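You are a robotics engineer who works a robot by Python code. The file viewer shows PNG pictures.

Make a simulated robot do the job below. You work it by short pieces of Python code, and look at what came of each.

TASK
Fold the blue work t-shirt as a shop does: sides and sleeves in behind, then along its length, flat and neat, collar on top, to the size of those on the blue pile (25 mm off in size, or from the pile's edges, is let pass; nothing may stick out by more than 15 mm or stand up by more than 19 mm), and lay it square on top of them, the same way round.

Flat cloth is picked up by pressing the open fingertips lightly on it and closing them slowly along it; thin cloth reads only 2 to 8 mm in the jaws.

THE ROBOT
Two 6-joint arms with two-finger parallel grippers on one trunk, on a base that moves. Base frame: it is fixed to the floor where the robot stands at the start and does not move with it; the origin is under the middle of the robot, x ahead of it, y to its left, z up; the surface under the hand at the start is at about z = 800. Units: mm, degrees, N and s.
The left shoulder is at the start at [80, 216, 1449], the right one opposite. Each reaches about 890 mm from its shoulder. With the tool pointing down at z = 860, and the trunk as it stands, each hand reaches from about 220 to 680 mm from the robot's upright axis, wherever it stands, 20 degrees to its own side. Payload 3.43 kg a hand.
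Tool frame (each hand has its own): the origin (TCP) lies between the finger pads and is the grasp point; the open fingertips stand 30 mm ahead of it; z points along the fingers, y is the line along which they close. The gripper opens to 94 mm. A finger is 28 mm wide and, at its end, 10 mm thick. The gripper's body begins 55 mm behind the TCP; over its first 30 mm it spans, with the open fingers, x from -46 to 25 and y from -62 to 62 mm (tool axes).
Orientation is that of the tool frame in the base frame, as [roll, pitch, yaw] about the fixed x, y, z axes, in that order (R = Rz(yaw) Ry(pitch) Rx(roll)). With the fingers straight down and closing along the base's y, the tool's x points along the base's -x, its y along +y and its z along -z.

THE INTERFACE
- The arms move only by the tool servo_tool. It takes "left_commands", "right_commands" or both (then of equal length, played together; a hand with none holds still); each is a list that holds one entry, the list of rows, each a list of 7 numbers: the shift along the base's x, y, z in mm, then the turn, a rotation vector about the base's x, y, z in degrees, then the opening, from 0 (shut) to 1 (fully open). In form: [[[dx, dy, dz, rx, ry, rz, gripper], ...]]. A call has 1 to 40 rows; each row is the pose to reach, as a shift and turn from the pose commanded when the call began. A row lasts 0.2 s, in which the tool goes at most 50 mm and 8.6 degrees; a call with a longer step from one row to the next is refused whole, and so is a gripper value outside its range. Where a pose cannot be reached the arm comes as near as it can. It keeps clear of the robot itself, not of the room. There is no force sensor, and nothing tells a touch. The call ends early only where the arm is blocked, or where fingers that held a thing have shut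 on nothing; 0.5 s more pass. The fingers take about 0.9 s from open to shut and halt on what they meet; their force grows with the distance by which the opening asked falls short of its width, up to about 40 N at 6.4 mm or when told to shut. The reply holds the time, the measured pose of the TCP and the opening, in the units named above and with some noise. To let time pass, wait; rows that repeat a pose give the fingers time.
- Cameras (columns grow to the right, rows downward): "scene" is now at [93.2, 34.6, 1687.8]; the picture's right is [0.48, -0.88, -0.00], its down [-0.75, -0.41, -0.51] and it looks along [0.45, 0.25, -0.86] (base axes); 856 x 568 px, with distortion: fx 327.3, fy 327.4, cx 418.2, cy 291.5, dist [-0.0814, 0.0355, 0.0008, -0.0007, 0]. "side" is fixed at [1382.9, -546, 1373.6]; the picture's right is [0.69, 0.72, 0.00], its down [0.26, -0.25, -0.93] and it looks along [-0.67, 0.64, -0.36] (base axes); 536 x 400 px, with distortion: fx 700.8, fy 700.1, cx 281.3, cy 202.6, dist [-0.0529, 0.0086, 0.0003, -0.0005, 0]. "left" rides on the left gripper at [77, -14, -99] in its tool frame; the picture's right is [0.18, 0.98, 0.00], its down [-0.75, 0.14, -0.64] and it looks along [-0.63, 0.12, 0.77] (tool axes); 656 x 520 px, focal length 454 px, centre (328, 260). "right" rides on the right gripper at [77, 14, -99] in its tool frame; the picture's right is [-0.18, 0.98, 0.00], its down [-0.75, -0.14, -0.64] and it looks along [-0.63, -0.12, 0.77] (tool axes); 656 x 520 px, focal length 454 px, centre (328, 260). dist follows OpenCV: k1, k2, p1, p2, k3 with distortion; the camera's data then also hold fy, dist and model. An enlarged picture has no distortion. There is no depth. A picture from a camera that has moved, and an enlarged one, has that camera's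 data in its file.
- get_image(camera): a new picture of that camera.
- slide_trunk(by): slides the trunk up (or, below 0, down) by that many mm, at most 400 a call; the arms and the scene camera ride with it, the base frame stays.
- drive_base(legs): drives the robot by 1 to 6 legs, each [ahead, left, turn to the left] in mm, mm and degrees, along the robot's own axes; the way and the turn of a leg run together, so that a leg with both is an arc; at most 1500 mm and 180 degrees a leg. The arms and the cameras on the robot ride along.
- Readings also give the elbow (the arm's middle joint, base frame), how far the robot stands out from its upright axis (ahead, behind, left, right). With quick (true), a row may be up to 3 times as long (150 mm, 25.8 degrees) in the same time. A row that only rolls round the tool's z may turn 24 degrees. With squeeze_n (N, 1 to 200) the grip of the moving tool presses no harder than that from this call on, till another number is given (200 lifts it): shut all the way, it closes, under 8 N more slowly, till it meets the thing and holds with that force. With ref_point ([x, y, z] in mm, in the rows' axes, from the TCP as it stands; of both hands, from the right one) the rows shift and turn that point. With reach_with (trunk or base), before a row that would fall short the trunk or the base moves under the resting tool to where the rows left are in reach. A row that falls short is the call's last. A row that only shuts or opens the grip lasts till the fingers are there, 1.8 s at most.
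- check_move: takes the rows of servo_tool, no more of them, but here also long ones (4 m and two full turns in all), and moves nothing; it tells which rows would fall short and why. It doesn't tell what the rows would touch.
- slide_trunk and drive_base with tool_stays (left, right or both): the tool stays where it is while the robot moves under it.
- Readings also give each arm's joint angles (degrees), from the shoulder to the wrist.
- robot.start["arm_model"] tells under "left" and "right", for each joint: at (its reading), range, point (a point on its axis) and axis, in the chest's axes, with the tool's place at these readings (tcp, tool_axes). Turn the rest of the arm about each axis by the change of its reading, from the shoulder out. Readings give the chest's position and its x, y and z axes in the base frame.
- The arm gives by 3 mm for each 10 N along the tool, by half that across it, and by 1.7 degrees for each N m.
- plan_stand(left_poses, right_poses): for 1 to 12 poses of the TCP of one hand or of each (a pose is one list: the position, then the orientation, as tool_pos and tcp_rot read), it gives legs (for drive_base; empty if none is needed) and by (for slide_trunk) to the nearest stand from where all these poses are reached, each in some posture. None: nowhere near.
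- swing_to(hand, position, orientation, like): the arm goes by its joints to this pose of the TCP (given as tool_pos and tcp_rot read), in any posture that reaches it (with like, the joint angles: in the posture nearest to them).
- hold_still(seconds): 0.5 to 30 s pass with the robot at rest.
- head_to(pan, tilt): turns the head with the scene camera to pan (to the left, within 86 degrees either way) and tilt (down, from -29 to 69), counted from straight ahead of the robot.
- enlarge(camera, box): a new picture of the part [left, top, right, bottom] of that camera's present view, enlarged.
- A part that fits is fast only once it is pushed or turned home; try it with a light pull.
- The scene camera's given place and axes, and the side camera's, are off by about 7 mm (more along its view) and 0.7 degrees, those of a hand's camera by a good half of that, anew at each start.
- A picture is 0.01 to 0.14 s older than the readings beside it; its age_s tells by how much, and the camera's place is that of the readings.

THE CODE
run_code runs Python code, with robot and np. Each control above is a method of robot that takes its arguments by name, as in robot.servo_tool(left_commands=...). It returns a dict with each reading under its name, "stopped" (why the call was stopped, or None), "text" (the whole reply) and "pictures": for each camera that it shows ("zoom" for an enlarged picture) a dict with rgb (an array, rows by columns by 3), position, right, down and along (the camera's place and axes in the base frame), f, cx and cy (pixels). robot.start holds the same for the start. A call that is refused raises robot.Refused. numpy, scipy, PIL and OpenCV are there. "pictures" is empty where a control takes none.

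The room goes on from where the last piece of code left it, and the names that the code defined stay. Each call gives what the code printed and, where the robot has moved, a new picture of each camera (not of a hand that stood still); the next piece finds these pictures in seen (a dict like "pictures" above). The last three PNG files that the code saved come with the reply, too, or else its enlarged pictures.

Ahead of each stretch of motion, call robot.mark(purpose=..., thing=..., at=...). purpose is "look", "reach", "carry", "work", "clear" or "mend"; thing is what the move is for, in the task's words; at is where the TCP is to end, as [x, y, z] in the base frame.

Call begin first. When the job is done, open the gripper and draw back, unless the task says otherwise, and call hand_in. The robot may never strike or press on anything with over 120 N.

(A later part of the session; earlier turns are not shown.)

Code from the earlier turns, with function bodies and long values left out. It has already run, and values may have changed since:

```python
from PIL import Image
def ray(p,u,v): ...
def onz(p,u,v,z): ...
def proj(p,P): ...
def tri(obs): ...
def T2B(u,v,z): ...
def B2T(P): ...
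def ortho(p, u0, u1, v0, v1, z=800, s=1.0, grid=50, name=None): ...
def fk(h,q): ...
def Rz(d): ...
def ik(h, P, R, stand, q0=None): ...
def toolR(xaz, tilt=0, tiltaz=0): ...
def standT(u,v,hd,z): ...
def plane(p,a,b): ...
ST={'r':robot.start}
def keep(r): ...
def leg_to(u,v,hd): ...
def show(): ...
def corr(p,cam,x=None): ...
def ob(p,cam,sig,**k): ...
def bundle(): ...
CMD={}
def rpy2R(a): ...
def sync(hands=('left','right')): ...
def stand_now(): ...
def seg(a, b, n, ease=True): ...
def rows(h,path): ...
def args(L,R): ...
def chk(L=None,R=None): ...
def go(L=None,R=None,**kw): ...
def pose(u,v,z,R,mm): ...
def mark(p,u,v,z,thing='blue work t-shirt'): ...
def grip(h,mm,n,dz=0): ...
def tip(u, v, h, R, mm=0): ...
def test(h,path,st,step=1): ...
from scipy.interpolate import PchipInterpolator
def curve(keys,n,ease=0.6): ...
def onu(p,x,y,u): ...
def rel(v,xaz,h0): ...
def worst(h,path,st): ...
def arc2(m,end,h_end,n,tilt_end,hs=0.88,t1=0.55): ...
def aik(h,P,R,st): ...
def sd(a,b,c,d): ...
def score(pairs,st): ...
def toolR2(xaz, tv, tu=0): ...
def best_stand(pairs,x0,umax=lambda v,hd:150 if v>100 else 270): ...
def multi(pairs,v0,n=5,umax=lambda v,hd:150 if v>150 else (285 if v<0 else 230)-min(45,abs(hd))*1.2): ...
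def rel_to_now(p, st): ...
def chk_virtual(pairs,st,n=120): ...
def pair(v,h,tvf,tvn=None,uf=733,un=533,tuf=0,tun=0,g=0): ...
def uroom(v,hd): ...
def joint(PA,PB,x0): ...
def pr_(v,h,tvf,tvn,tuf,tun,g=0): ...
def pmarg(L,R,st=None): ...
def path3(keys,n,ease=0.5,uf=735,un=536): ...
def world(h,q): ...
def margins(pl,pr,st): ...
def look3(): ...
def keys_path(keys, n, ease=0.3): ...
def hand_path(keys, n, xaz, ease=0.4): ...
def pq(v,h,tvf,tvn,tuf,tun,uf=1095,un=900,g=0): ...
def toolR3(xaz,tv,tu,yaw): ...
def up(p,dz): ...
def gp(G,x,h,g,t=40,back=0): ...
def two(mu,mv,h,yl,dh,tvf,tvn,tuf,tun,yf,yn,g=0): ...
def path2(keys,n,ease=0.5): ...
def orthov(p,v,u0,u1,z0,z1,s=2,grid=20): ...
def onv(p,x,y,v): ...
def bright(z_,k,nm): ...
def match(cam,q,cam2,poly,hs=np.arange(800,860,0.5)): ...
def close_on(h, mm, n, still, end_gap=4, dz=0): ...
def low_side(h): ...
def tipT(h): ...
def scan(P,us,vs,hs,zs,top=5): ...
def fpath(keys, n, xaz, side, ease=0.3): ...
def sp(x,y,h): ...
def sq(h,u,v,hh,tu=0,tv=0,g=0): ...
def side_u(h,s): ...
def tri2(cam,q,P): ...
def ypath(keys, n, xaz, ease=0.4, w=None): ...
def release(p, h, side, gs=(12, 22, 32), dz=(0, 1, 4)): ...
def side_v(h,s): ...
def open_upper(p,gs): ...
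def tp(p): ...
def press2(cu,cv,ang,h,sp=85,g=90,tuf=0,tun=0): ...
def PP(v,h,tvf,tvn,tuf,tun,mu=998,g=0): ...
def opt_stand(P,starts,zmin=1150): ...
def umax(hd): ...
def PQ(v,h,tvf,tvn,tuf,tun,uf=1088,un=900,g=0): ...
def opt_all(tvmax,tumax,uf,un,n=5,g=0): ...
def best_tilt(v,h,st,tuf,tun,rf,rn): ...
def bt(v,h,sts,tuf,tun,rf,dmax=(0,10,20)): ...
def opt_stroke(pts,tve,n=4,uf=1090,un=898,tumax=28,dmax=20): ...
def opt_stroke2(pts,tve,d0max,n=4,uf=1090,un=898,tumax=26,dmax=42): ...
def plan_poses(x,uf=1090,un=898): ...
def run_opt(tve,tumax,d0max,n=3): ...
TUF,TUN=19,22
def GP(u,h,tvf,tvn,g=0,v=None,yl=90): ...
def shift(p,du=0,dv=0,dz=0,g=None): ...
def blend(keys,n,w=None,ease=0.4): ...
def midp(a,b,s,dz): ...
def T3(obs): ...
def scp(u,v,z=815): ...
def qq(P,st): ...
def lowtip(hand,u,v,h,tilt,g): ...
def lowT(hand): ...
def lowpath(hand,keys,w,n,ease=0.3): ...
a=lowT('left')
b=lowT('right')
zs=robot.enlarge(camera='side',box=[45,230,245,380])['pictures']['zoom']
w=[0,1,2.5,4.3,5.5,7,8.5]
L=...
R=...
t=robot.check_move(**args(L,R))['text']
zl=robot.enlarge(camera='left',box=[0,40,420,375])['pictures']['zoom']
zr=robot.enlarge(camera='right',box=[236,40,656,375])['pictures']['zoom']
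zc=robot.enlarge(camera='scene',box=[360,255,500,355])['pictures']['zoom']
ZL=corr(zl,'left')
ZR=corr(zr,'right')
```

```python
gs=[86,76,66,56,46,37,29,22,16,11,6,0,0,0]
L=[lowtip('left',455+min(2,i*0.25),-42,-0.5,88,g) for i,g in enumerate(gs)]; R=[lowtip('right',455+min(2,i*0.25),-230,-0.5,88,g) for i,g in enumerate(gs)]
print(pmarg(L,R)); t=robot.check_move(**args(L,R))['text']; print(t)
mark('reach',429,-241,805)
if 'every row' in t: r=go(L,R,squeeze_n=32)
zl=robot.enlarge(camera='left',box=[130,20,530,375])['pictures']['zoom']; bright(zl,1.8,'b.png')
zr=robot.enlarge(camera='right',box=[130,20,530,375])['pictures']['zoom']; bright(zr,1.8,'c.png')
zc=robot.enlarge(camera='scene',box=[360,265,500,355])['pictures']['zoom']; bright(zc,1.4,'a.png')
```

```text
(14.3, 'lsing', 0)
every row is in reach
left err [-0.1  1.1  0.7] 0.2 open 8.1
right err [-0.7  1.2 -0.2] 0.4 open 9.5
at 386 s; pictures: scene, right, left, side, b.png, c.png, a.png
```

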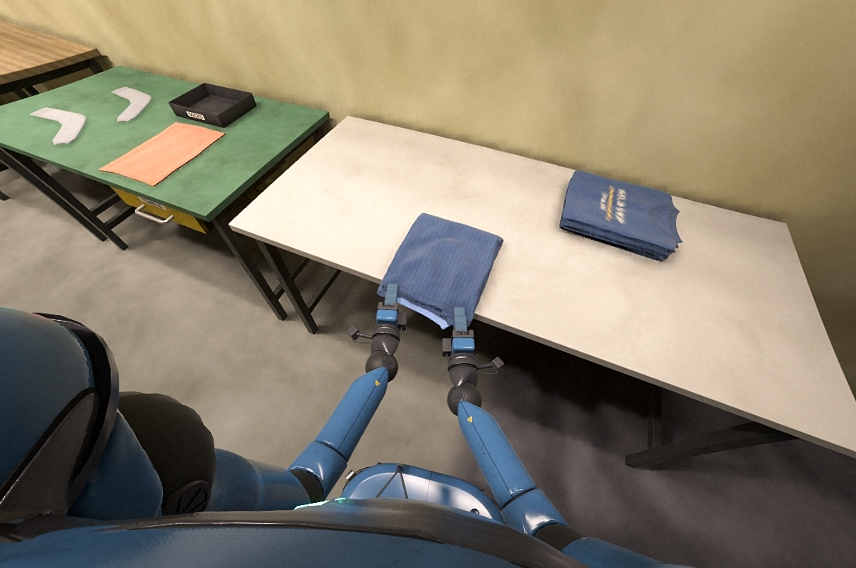

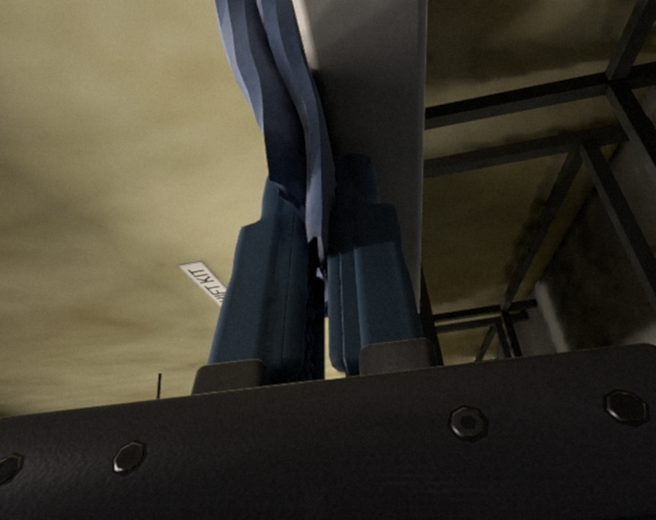

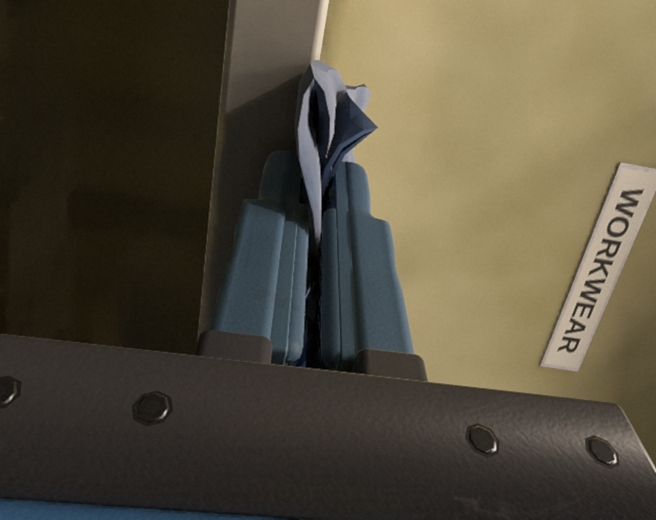

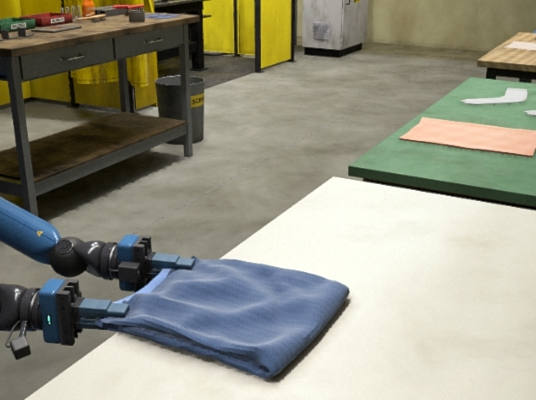

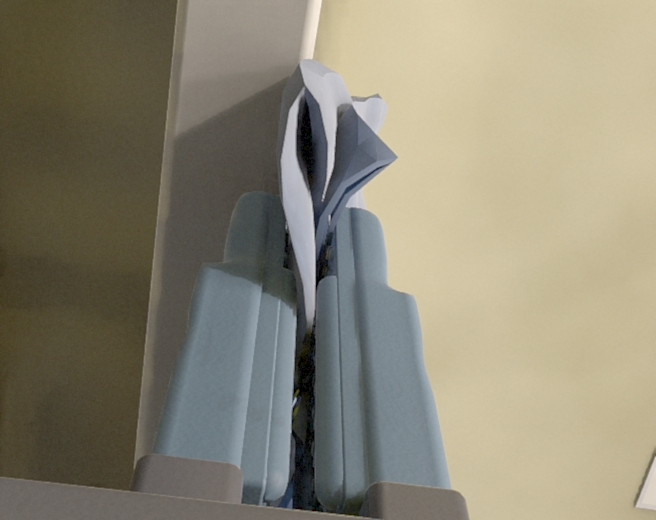

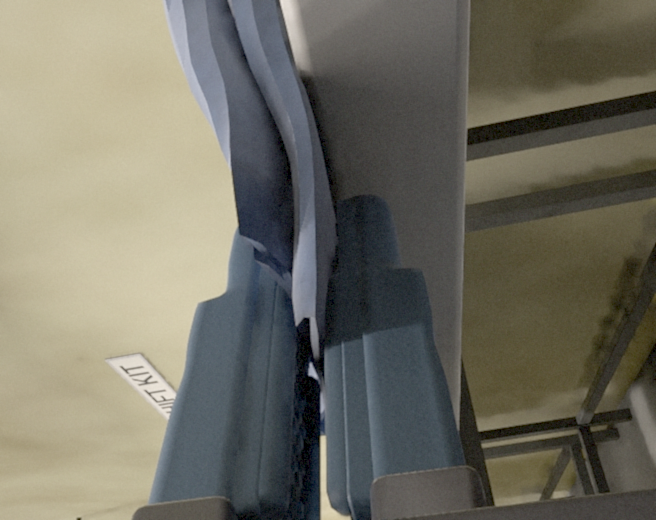

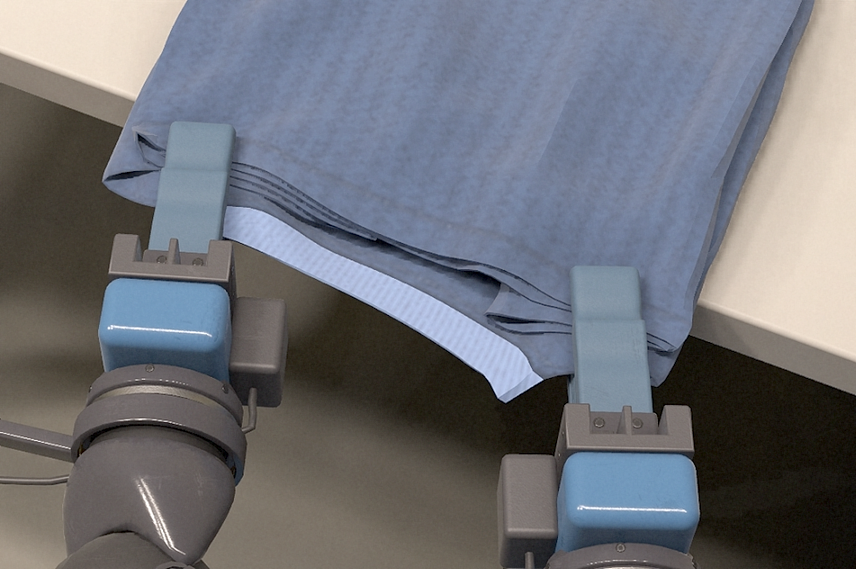

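```python
zc=robot.enlarge(camera='scene',box=[365,200,515,345])['pictures']['zoom']; ZC=corr(zc,'scene')
im=ortho(ZC,360,780,-310,40,z=810,s=2,grid=20); Image.fromarray(im).save('a.png')
print(tipT('left').round(1),tipT('right').round(1))
UF,UN=1090.5,902.5
for z in (1265,1290):
    x=[-238,-43,-522,-39,z,TUF,TUN,18,15,22,40,-10,33]
    print(z,[score([p],s)[:2] for p,s in plan_poses(x,UF,UN)])
ZN=ST['r']['chest position'][2]
A=standT(276,-238,-43,ZN)
RIDE=PQ(-520,312,18,3,TUF,TUN,UF,UN); pl=rel_to_now(RIDE[0],A); pr=rel_to_now(RIDE[1],A); print(tp(pl).round(),tp(pr).round(),score([RIDE],A))
VC=-136
keys=[(CMD['left'],CMD['right']),GP(463,40,72,72),GP(482,110,52,50),GP(530,210,32,27),GP(590,300,20,11),(pl,pr)]
print([score([k],stand_now())[:2] for k in keys])
```

```text
[457.1 -42.    2.5] [ 457.1 -230.     2.5]
1265 [(16.5, 'arms'), (37.3, 'rreach'), (14.8, 'rreach'), (50.1, 'arms'), (20.1, 'arms'), (26.2, 'arms'), (18.0, 'rreach')]
1290 [(18.9, 'arms'), (37.5, 'rreach'), (13.3, 'rreach'), (52.1, 'arms'), (21.0, 'arms'), (30.6, 'arms'), (9.0, 'rreach')]
[615. 135. 312.] [502. -15. 312.] (17.4, 'arms', 0)
[(23.0, 'lsing'), (39.3, 'rsing'), (71.1, 'lelz'), (50.6, 'lq6'), (5.3, 'rq6'), (17.4, 'arms')]
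at 389 s; pictures: a.png
```

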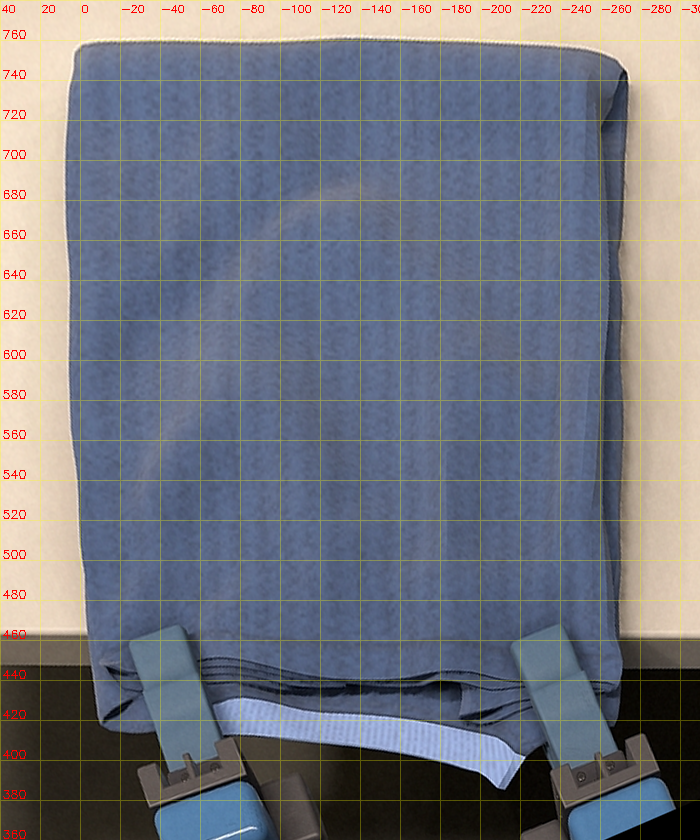

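```python
RIDE=PQ(-520,316,18,4,TUF,TUN,UF,UN); pl=rel_to_now(RIDE[0],A); pr=rel_to_now(RIDE[1],A)
keys=[(CMD['left'],CMD['right']),GP(460,22,78,78),GP(470,70,62,62),GP(500,145,45,42),GP(555,235,31,26),GP(612,308,24,17,v=-110,yl=86),GP(600,320,20,10,v=-20,yl=68),(pl,pr)]
w=[0,3.5,7.5,11.5,15.5,19.5,24,28]
L=blend([k[0] for k in keys],34,w,0.25); R=blend([k[1] for k in keys],34,w,0.25)
for X in (L,R):
    for p in X: p[2]=0.0
d=[round(float(np.linalg.norm(tp(l)-tp(r_))),1) for l,r_ in zip(L,R)]; print(min(d),max(d))
print(pmarg(L,R)); t=robot.check_move(**args(L,R))['text']; print(t)
mark('carry',902,-690,900)
if 'every row' in t: r=go(L,R)
zs=robot.enlarge(camera='side',box=[130,20,430,330])['pictures']['zoom']; bright(zs,1.4,'a.png')
zc=robot.enlarge(camera='scene',box=[280,100,480,300])['pictures']['zoom']; bright(zc,1.4,'b.png')
```

```text
187.1 188.3
(12.6, 'lsing', 2)
every row is in reach
left err [-0.2  1.2 -0.5] 0.2 open 7.8
right err [-0.8  1.6 -1.1] 0.3 open 9.0
at 397 s; pictures: scene, right, left, side, a.png, b.png
```

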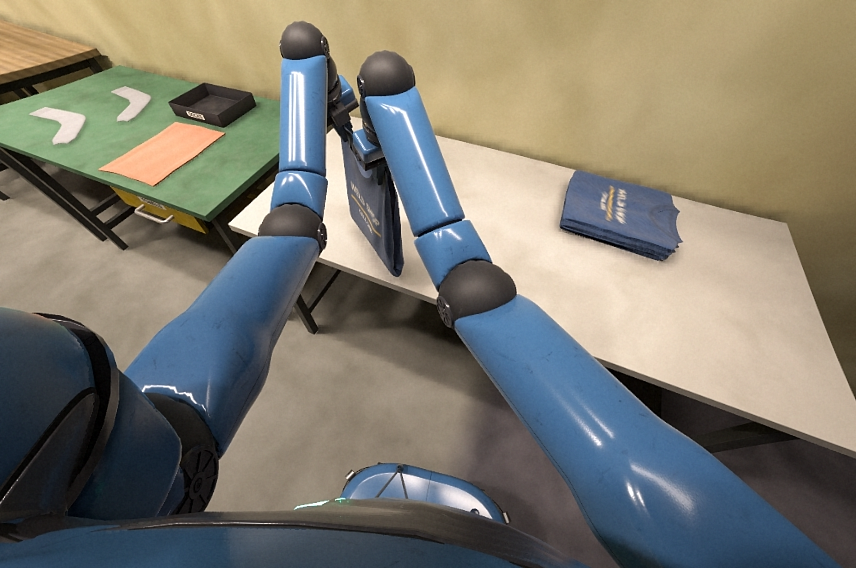

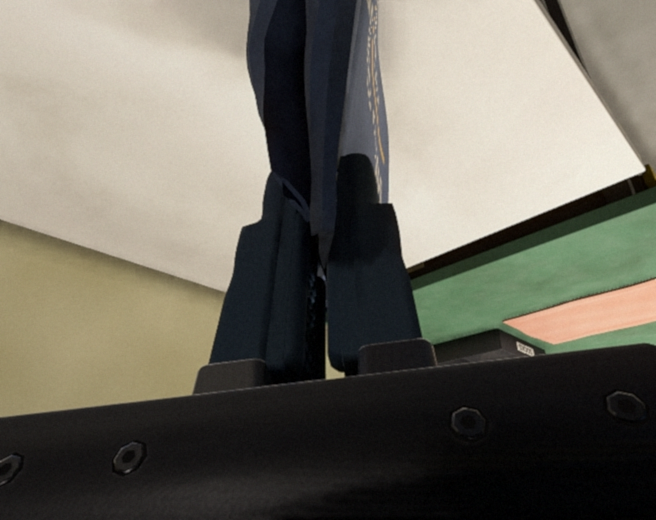

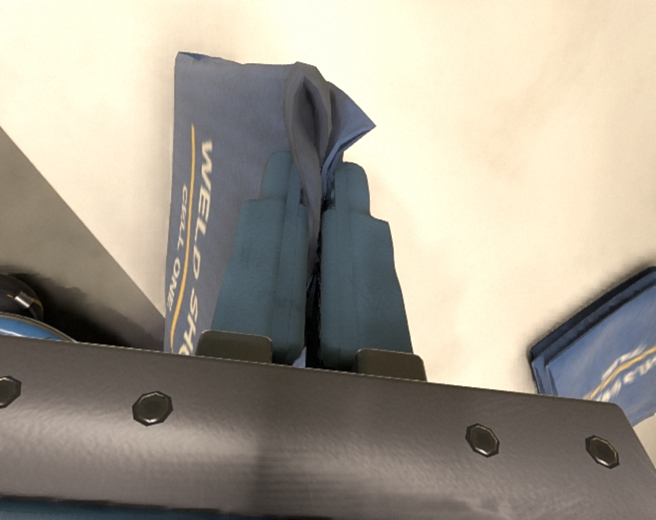

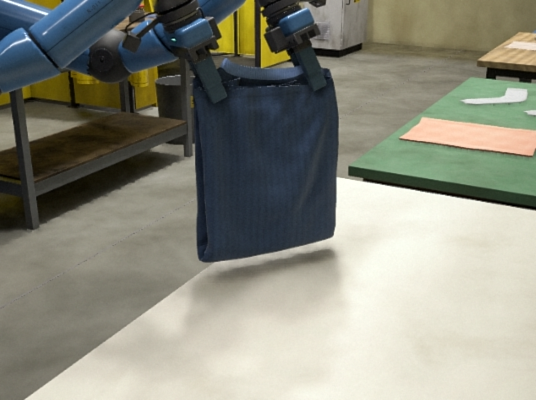

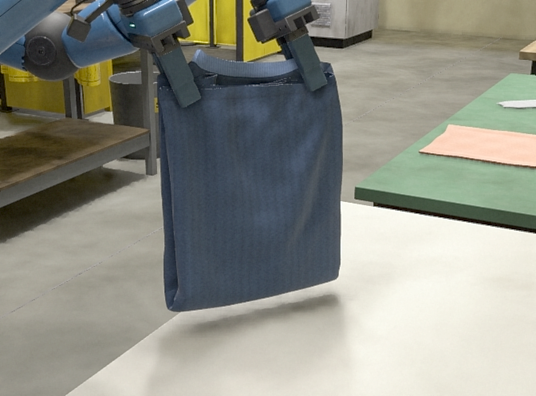

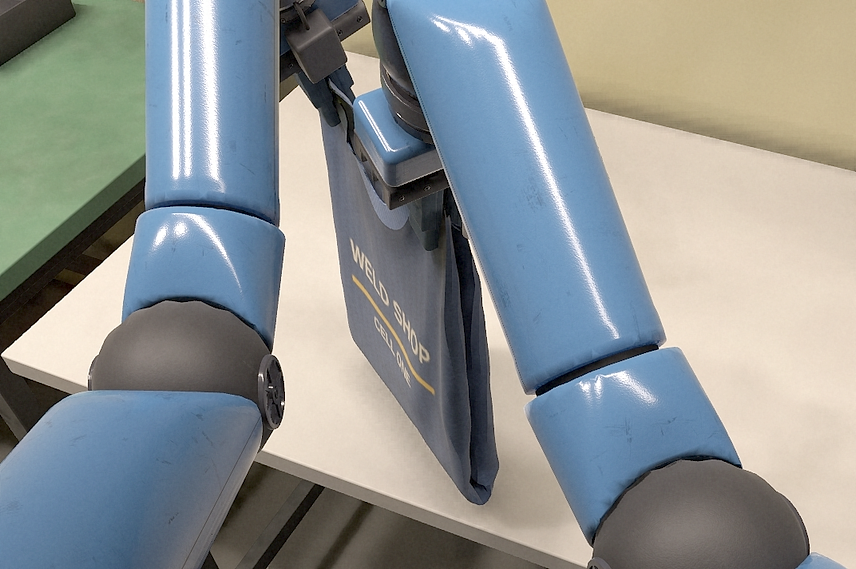

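```python
ZS=corr(zs,'side'); ZC=corr(zc,'scene'); L_=corr(seen['left'],'left')
n_=T3([(ZS,173,310),(ZC,480,503)]); f_=T3([(ZS,337,278),(L_,183,53)]); print(n_,f_)
a=tipT('left'); b=tipT('right'); c=(a+b)/2; ex=(a-b)/np.linalg.norm(a-b); ey=np.array([-ex[1],ex[0],0])
for q in (n_[0],f_[0]): d=np.array(q)-c; print('along',round(d@ex),'toward +v',round(d@ey),'down',round(-d[2]))
# pile again
zp=robot.enlarge(camera='scene',box=[545,160,695,270])['pictures']['zoom']; ZP=corr(zp,'scene')
im=ortho(ZP,820,1180,-820,-380,z=857,s=2,grid=20); Image.fromarray(im).save('a.png'); bright(zp,1.3,'b.png')
```

```text
((483, -42, 24), [1.2, 1.2]) ((633, 179, 17), [7.0, 7.0])
along -127 toward +v -1 down 292
along 140 toward +v 13 down 299
at 398 s; pictures: a.png, b.png
```

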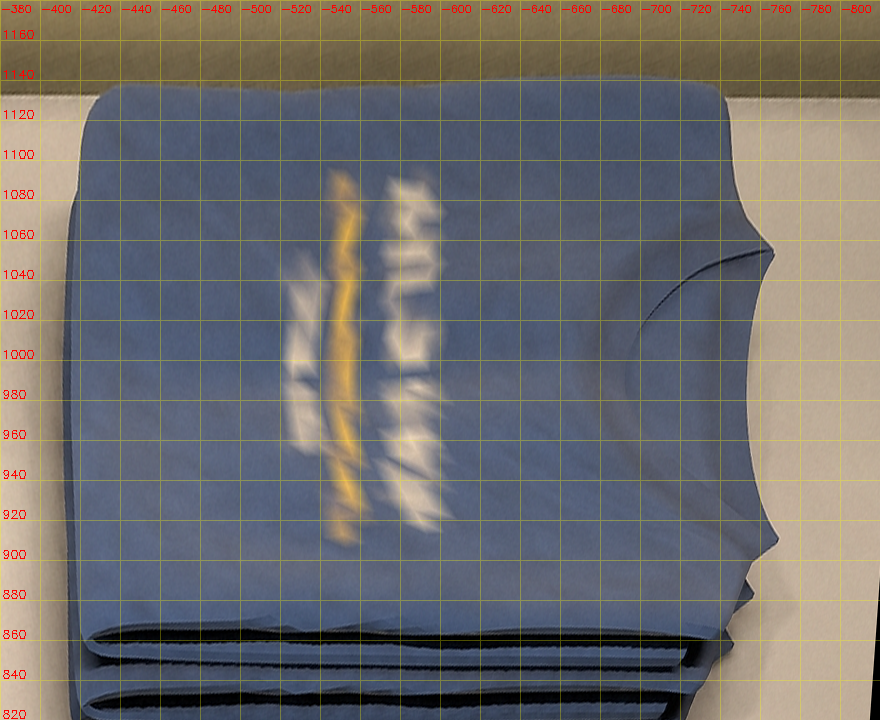

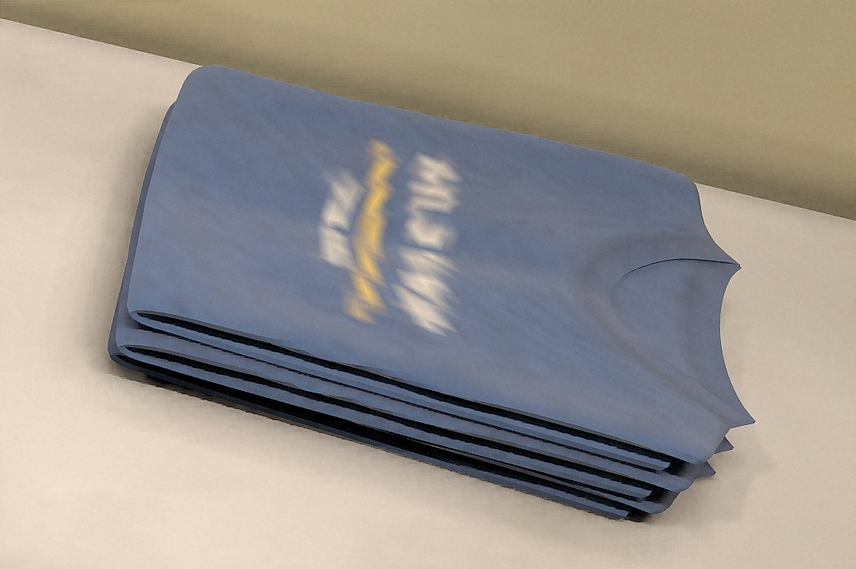

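```python
mark('carry',902,-520,1130)
r=keep(robot.drive_base(legs=[leg_to(273,-50,-43)])); sync(); show(); print(tipT('left').round(1),tipT('right').round(1))
zc=robot.enlarge(camera='scene',box=[280,60,520,300])['pictures']['zoom']; bright(zc,1.4,'b.png')
```

```text
t 402.0 stand [270.6 -48.3] -43.0 chest z 1289.6 head [14.0, 56.0]
left [1075.5 -321.  1144.4] [161.0, -18.1, 26.3] open 7.6 q [12.5, 64.3, 0.0, 62.9, 5.0, -101.6, -144.1] elbow [ 771. -121. 1166.]
right [ 885.9 -327.3 1145.2] [-175.6, 22.0, -158.0] open 9.0 q [-38.3, 67.0, 0.0, 58.0, -1.9, -102.8, -6.7] elbow [ 530. -291. 1182.]
[1085.3 -329.7  316.4] [ 897.2 -329.2  316.5]
at 402 s; pictures: scene, right, left, side, b.png
```

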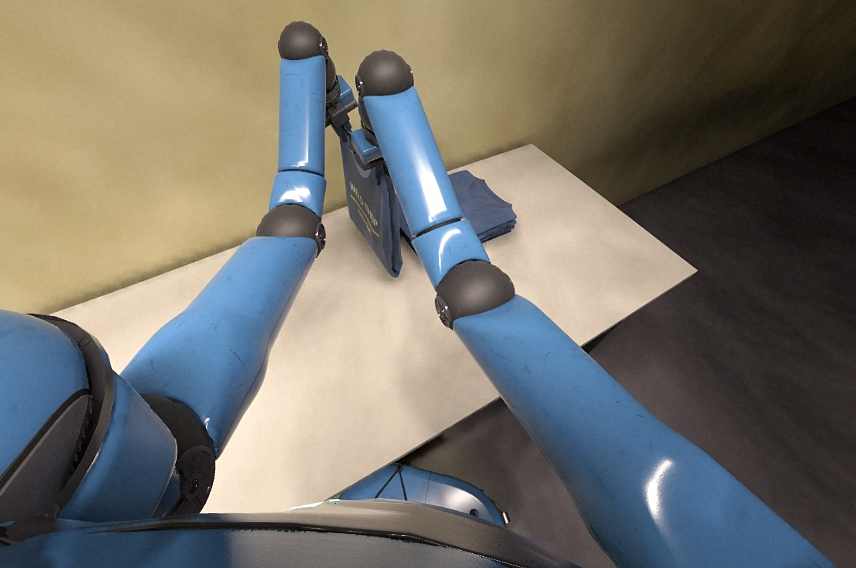

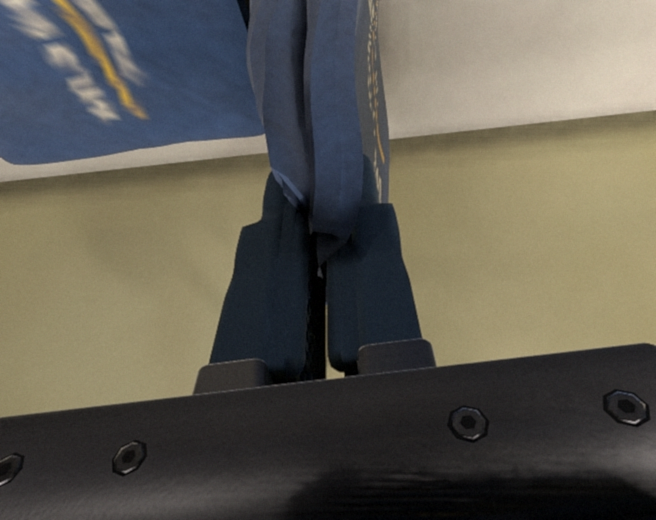

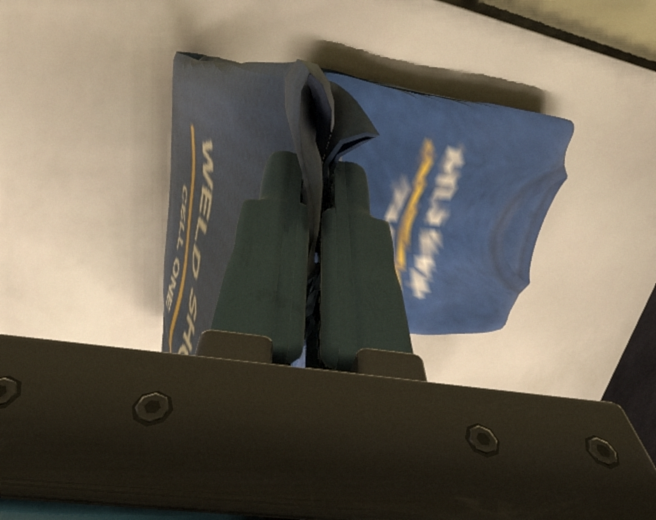

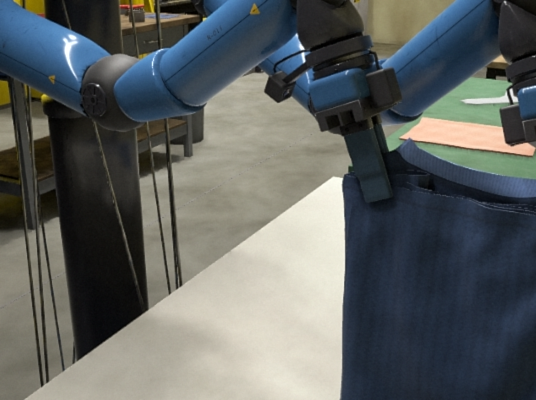

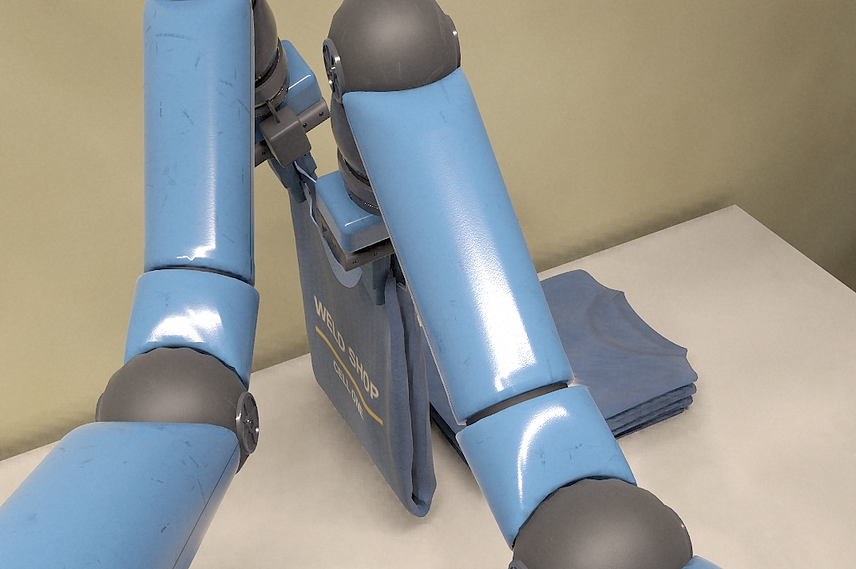

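```python
L_=corr(seen['left'],'left')
for q in ((335,73),(450,98),(570,121),(567,176),(529,285),(503,329),(420,333)): print(q,[B2T(onz(L_,*q,z)).round()[:2] for z in (845,856)])
r=keep(robot.slide_trunk(by=-15))
mark('carry',902,-520,1130)
r=keep(robot.drive_base(legs=[leg_to(274,-238,-43)])); sync(); show(); print(tipT('left').round(1),tipT('right').round(1))
zc=robot.enlarge(camera='scene',box=[280,100,480,300])['pictures']['zoom']; bright(zc,1.4,'b.png')
```

```text
(335, 73) [array([1133., -443.]), array([1132., -438.])]
(450, 98) [array([1132., -572.]), array([1132., -564.])]
(570, 121) [array([1135., -745.]), array([1134., -732.])]
(567, 176) [array([1072., -772.]), array([1073., -758.])]
(529, 285) [array([ 923., -774.]), array([ 928., -761.])]
(503, 329) [array([ 855., -755.]), array([ 862., -742.])]
(420, 333) [array([ 855., -617.]), array([ 862., -607.])]
t 407.1 stand [ 269.6 -242.8] -43.4 chest z 1274.2 head [14.0, 56.0]
left [1078.5 -513.9 1128.1] [161.0, -18.1, 26.2] open 7.6 q [12.5, 64.3, 0.0, 63.0, 4.9, -101.6, -144.1] elbow [ 774. -312. 1151.]
right [ 889.  -520.  1129.4] [-175.7, 21.9, -158.2] open 9.0 q [-38.3, 67.1, 0.0, 58.0, -1.9, -102.8, -6.6] elbow [ 531. -482. 1168.]
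[1088.3 -522.7  300.1] [ 900.2 -521.9  300.6]
at 407 s; pictures: scene, right, left, side, b.png
```

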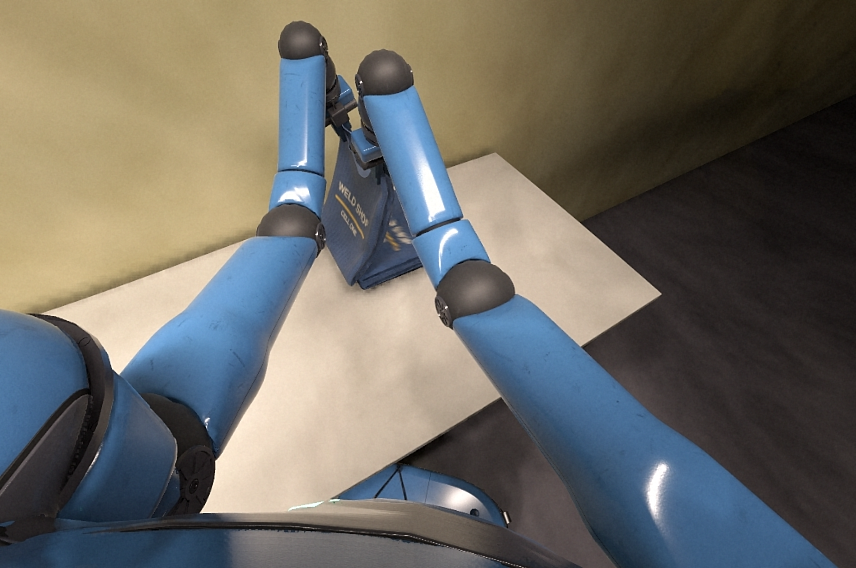

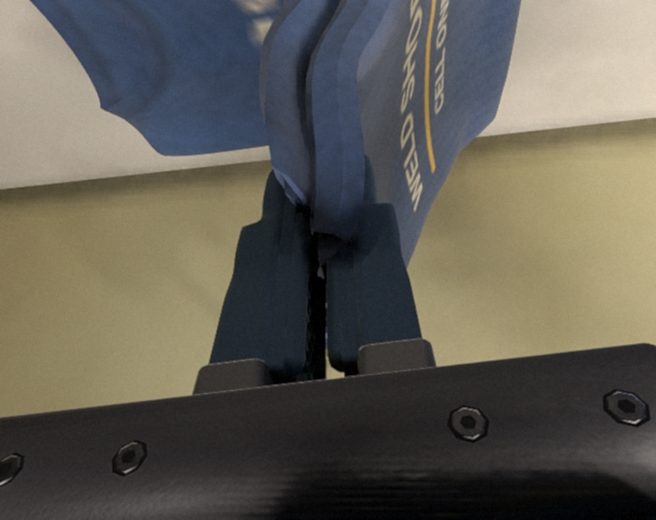

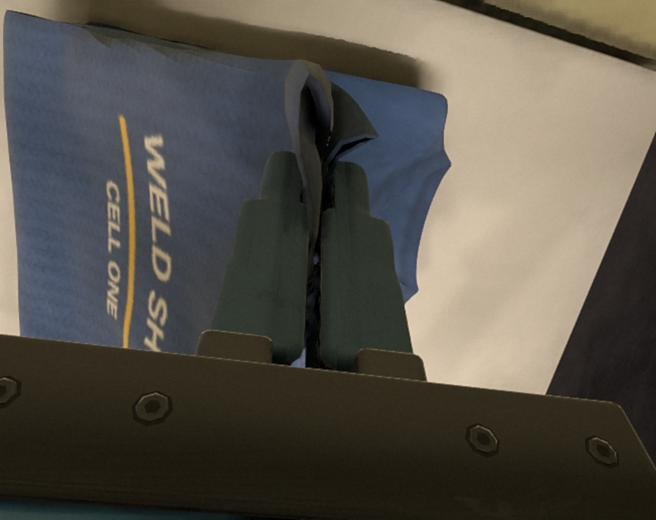

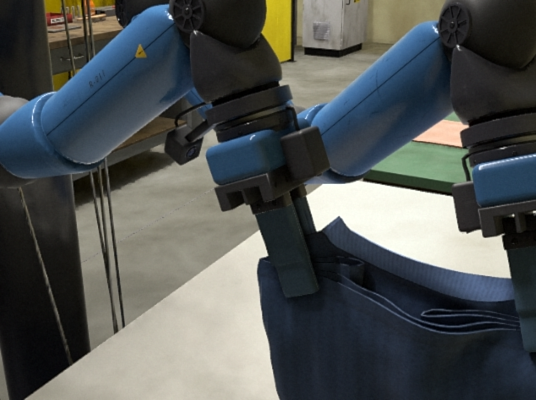

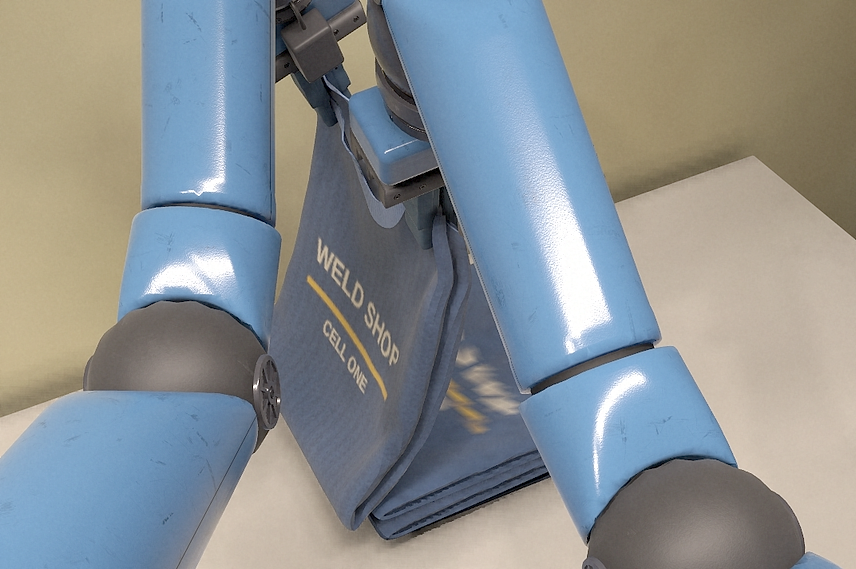

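```python
UF,UN=1088.5,900.5
def lay(keys,w,n,ease=0.4):
    f=PchipInterpolator(np.array(w,float)/w[-1],np.array(keys,float)); t=np.arange(1,n+1)/n; t=np.clip((1-ease)*t+ease*(0.5-0.5*np.cos(np.pi*t)),0,1)
    P=[PQ(v,h,a,b,TUF,TUN,UF,UN) for v,h,a,b in f(t)]; return [p[0] for p in P],[p[1] for p in P]
L,R=lay([(-522.3,300.3,18,4),(-566,270,20,-5),(-607,232,22,-16)],[0,1,2],9)
print([score([p],stand_now())[:2] for p in list(zip(L,R))[::2]]); t=robot.check_move(**args(L,R))['text']; print(t)
for u,v,hd in ((276,-522,-39),(276,-510,-40),(278,-530,-40)):
    B=standT(u,v,hd,1274)
    print(u,v,hd,[score([PQ(*k,TUF,TUN,UF,UN)],B)[:2] for k in ((-607,232,22,-16),(-665,165,11,-27),(-695,90,-5,-39),(-708,79,-10,-43))])
mark('carry',890,-612,1060)
if 'every row' in t: r=go(L,R)
zc=robot.enlarge(camera='scene',box=[290,120,490,320])['pictures']['zoom']; bright(zc,1.4,'b.png')
```

```text
[(19.6, 'arms'), (32.5, 'arms'), (36.4, 'rreach'), (26.0, 'rreach'), (16.3, 'rreach')]
every row is in reach
276 -522 -39 [(17.0, 'arms'), (31.3, 'arms'), (27.7, 'rreach'), (16.7, 'rreach')]
276 -510 -40 [(19.1, 'arms'), (33.2, 'arms'), (22.2, 'rreach'), (10.8, 'rreach')]
278 -530 -40 [(14.4, 'arms'), (27.7, 'arms'), (27.0, 'rreach'), (16.2, 'rreach')]
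left err [-0.7  0.9  0.7] 0.3 open 7.6
right err [-0.4  0.8  0.4] 0.3 open 8.7
at 410 s; pictures: scene, right, left, side, b.png
```

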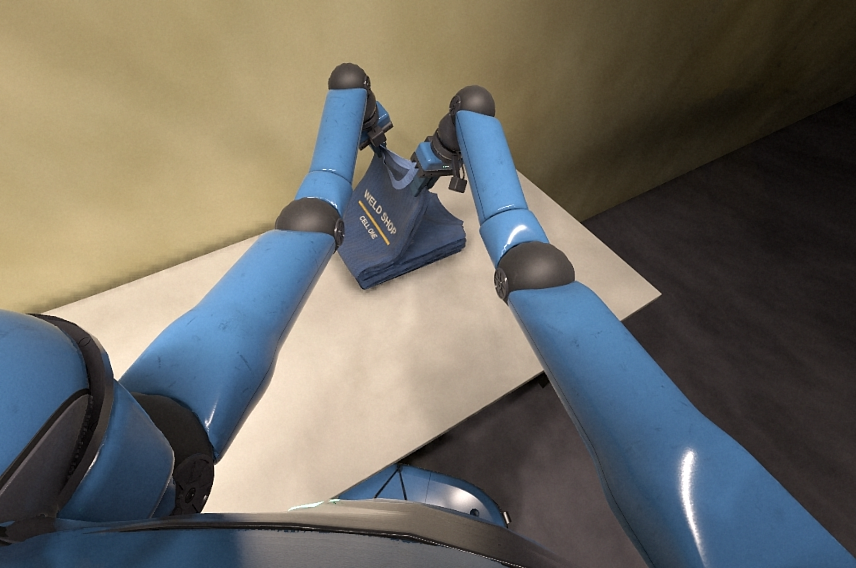

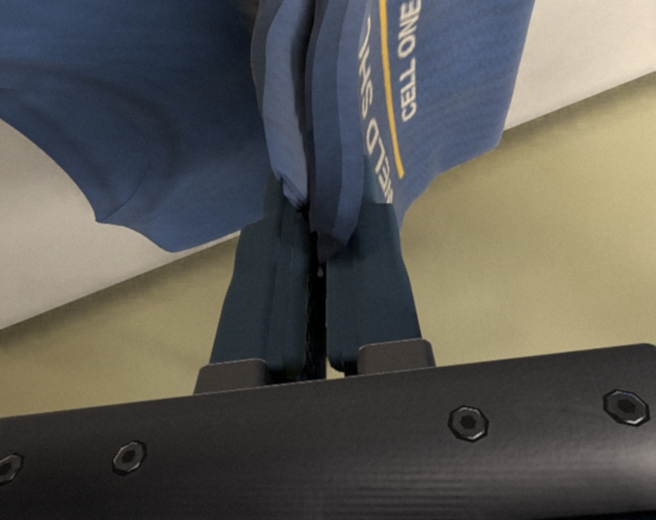

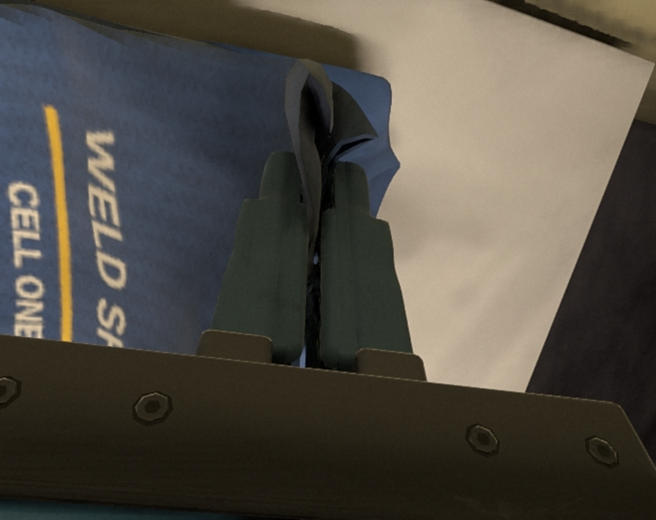

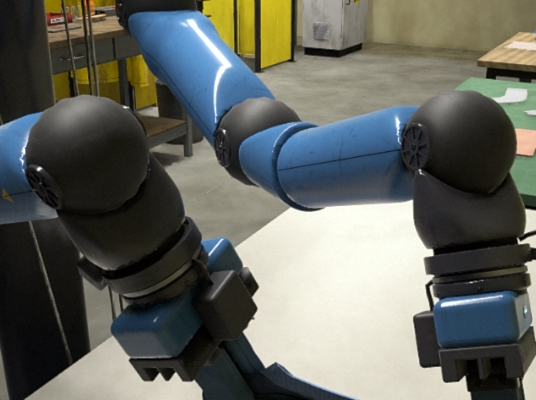

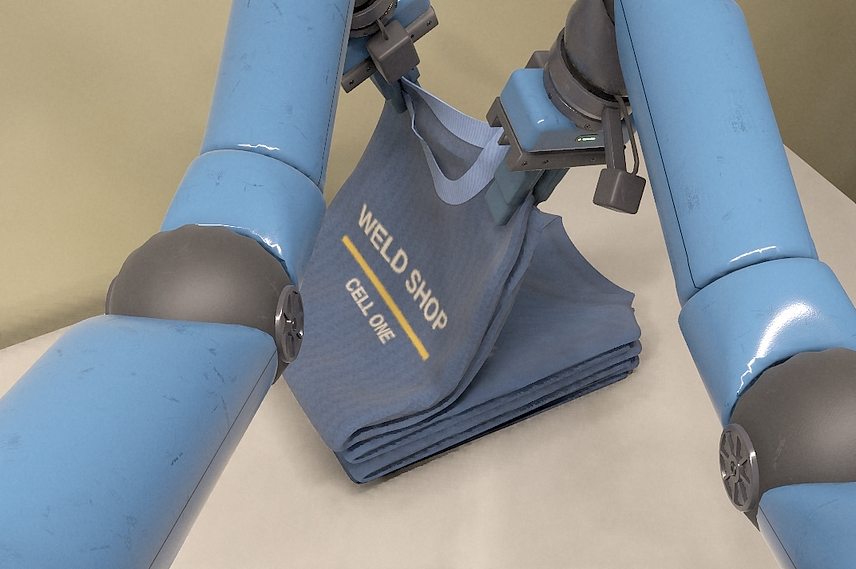

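```python
ZC=corr(zc,'scene')
for q in ((338,447),(310,415),(285,378)): print([B2T(onz(ZC,*q,z)).round()[:2] for z in (865,872,880)])
mark('carry',880,-725,905)
r=keep(robot.drive_base(legs=[leg_to(275,-520,-39.3)],tool_stays='both')); sync(); show(); print(tipT('left').round(1),tipT('right').round(1))
zc=robot.enlarge(camera='scene',box=[220,150,450,380])['pictures']['zoom']; bright(zc,1.4,'b.png')
```

```text
[array([ 877., -417.]), array([ 871., -416.]), array([ 865., -414.])]
[array([ 924., -409.]), array([ 918., -408.]), array([ 911., -407.])]
[array([ 978., -406.]), array([ 971., -405.]), array([ 964., -404.])]
t 416.1 stand [ 280.5 -519.3] -38.9 chest z 1274.3 head [14.0, 56.0]
left [1078.8 -591.7 1060.1] [156.9, -17.6, 27.6] open 7.6 q [26.1, 46.5, 0.0, 86.3, 16.5, -107.6, -154.8] elbow [ 760. -463. 1052.]
right [ 889.4 -610.5 1060.1] [163.1, 21.2, -165.8] open 8.7 q [-45.7, 56.2, 0.0, 66.3, 12.2, -98.2, 13.7] elbow [ 527. -697. 1104.]
[1088.6 -602.2  232.8] [ 900.6 -602.9  232.3]
at 416 s; pictures: scene, left, side, b.png
```

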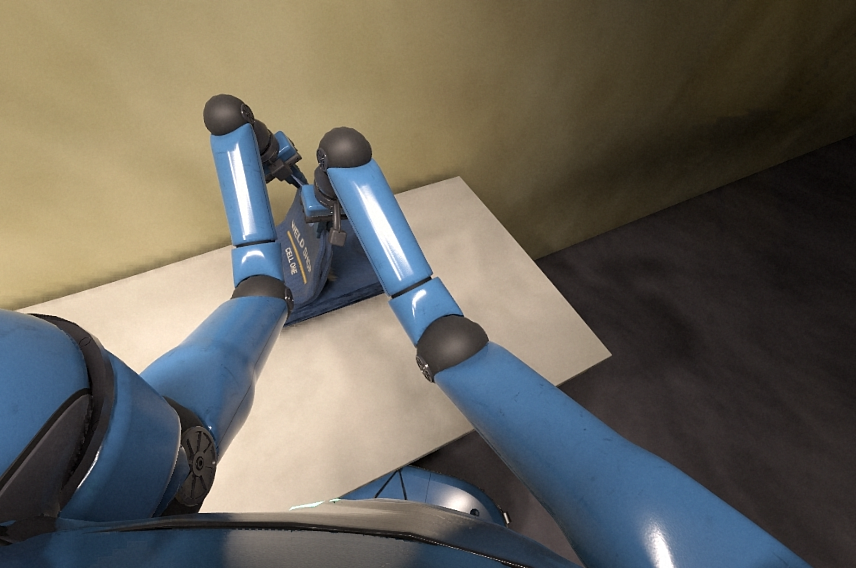

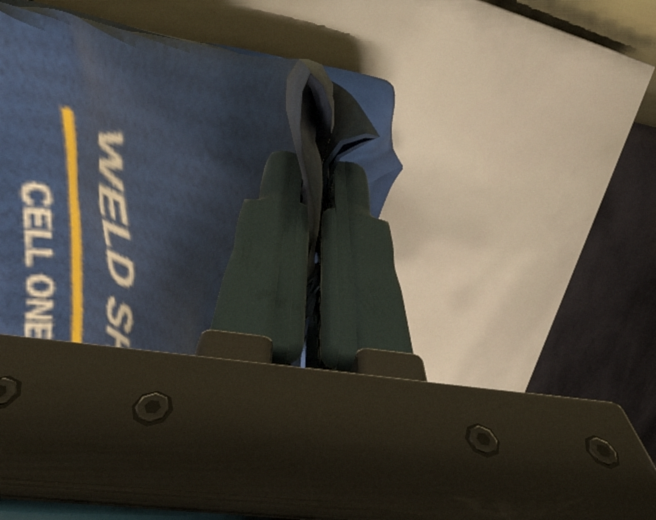

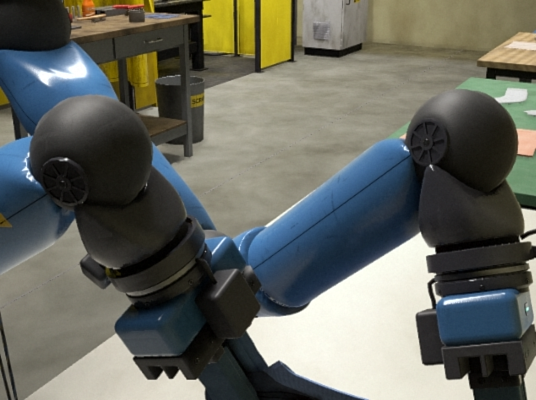

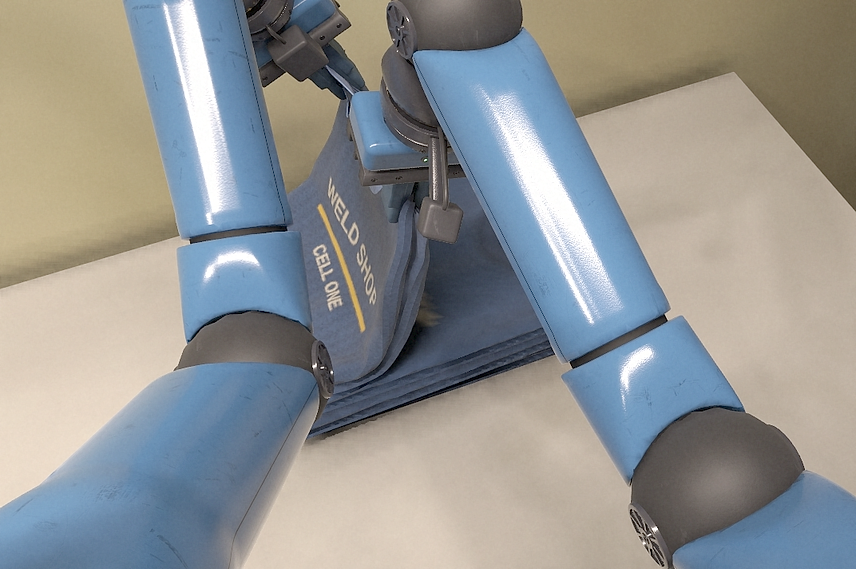

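```python
L,R=lay([(-602.5,232.5,22,-16),(-657,172,12,-26),(-689,116,0,-36),(-701,84,-10,-43)],[0,1.2,2.2,2.9],13)
print([score([p],stand_now())[:2] for p in list(zip(L,R))[::3]]); t=robot.check_move(**args(L,R))['text']; print(t)
mark('carry',889,-720,905)
if 'every row' in t: r=go(L,R)
zc=robot.enlarge(camera='scene',box=[240,170,450,350])['pictures']['zoom']; bright(zc,1.4,'b.png')
```

```text
[(18.8, 'arms'), (25.1, 'arms'), (33.9, 'arms'), (39.7, 'rreach'), (23.5, 'rreach')]
every row is in reach
left err [ 0.7 -0.7 -0.4] 0.3 open 7.6
right err [ 1.  -0.7 -0.3] 0.3 open 8.7
at 421 s; pictures: scene, right, left, side, b.png
```

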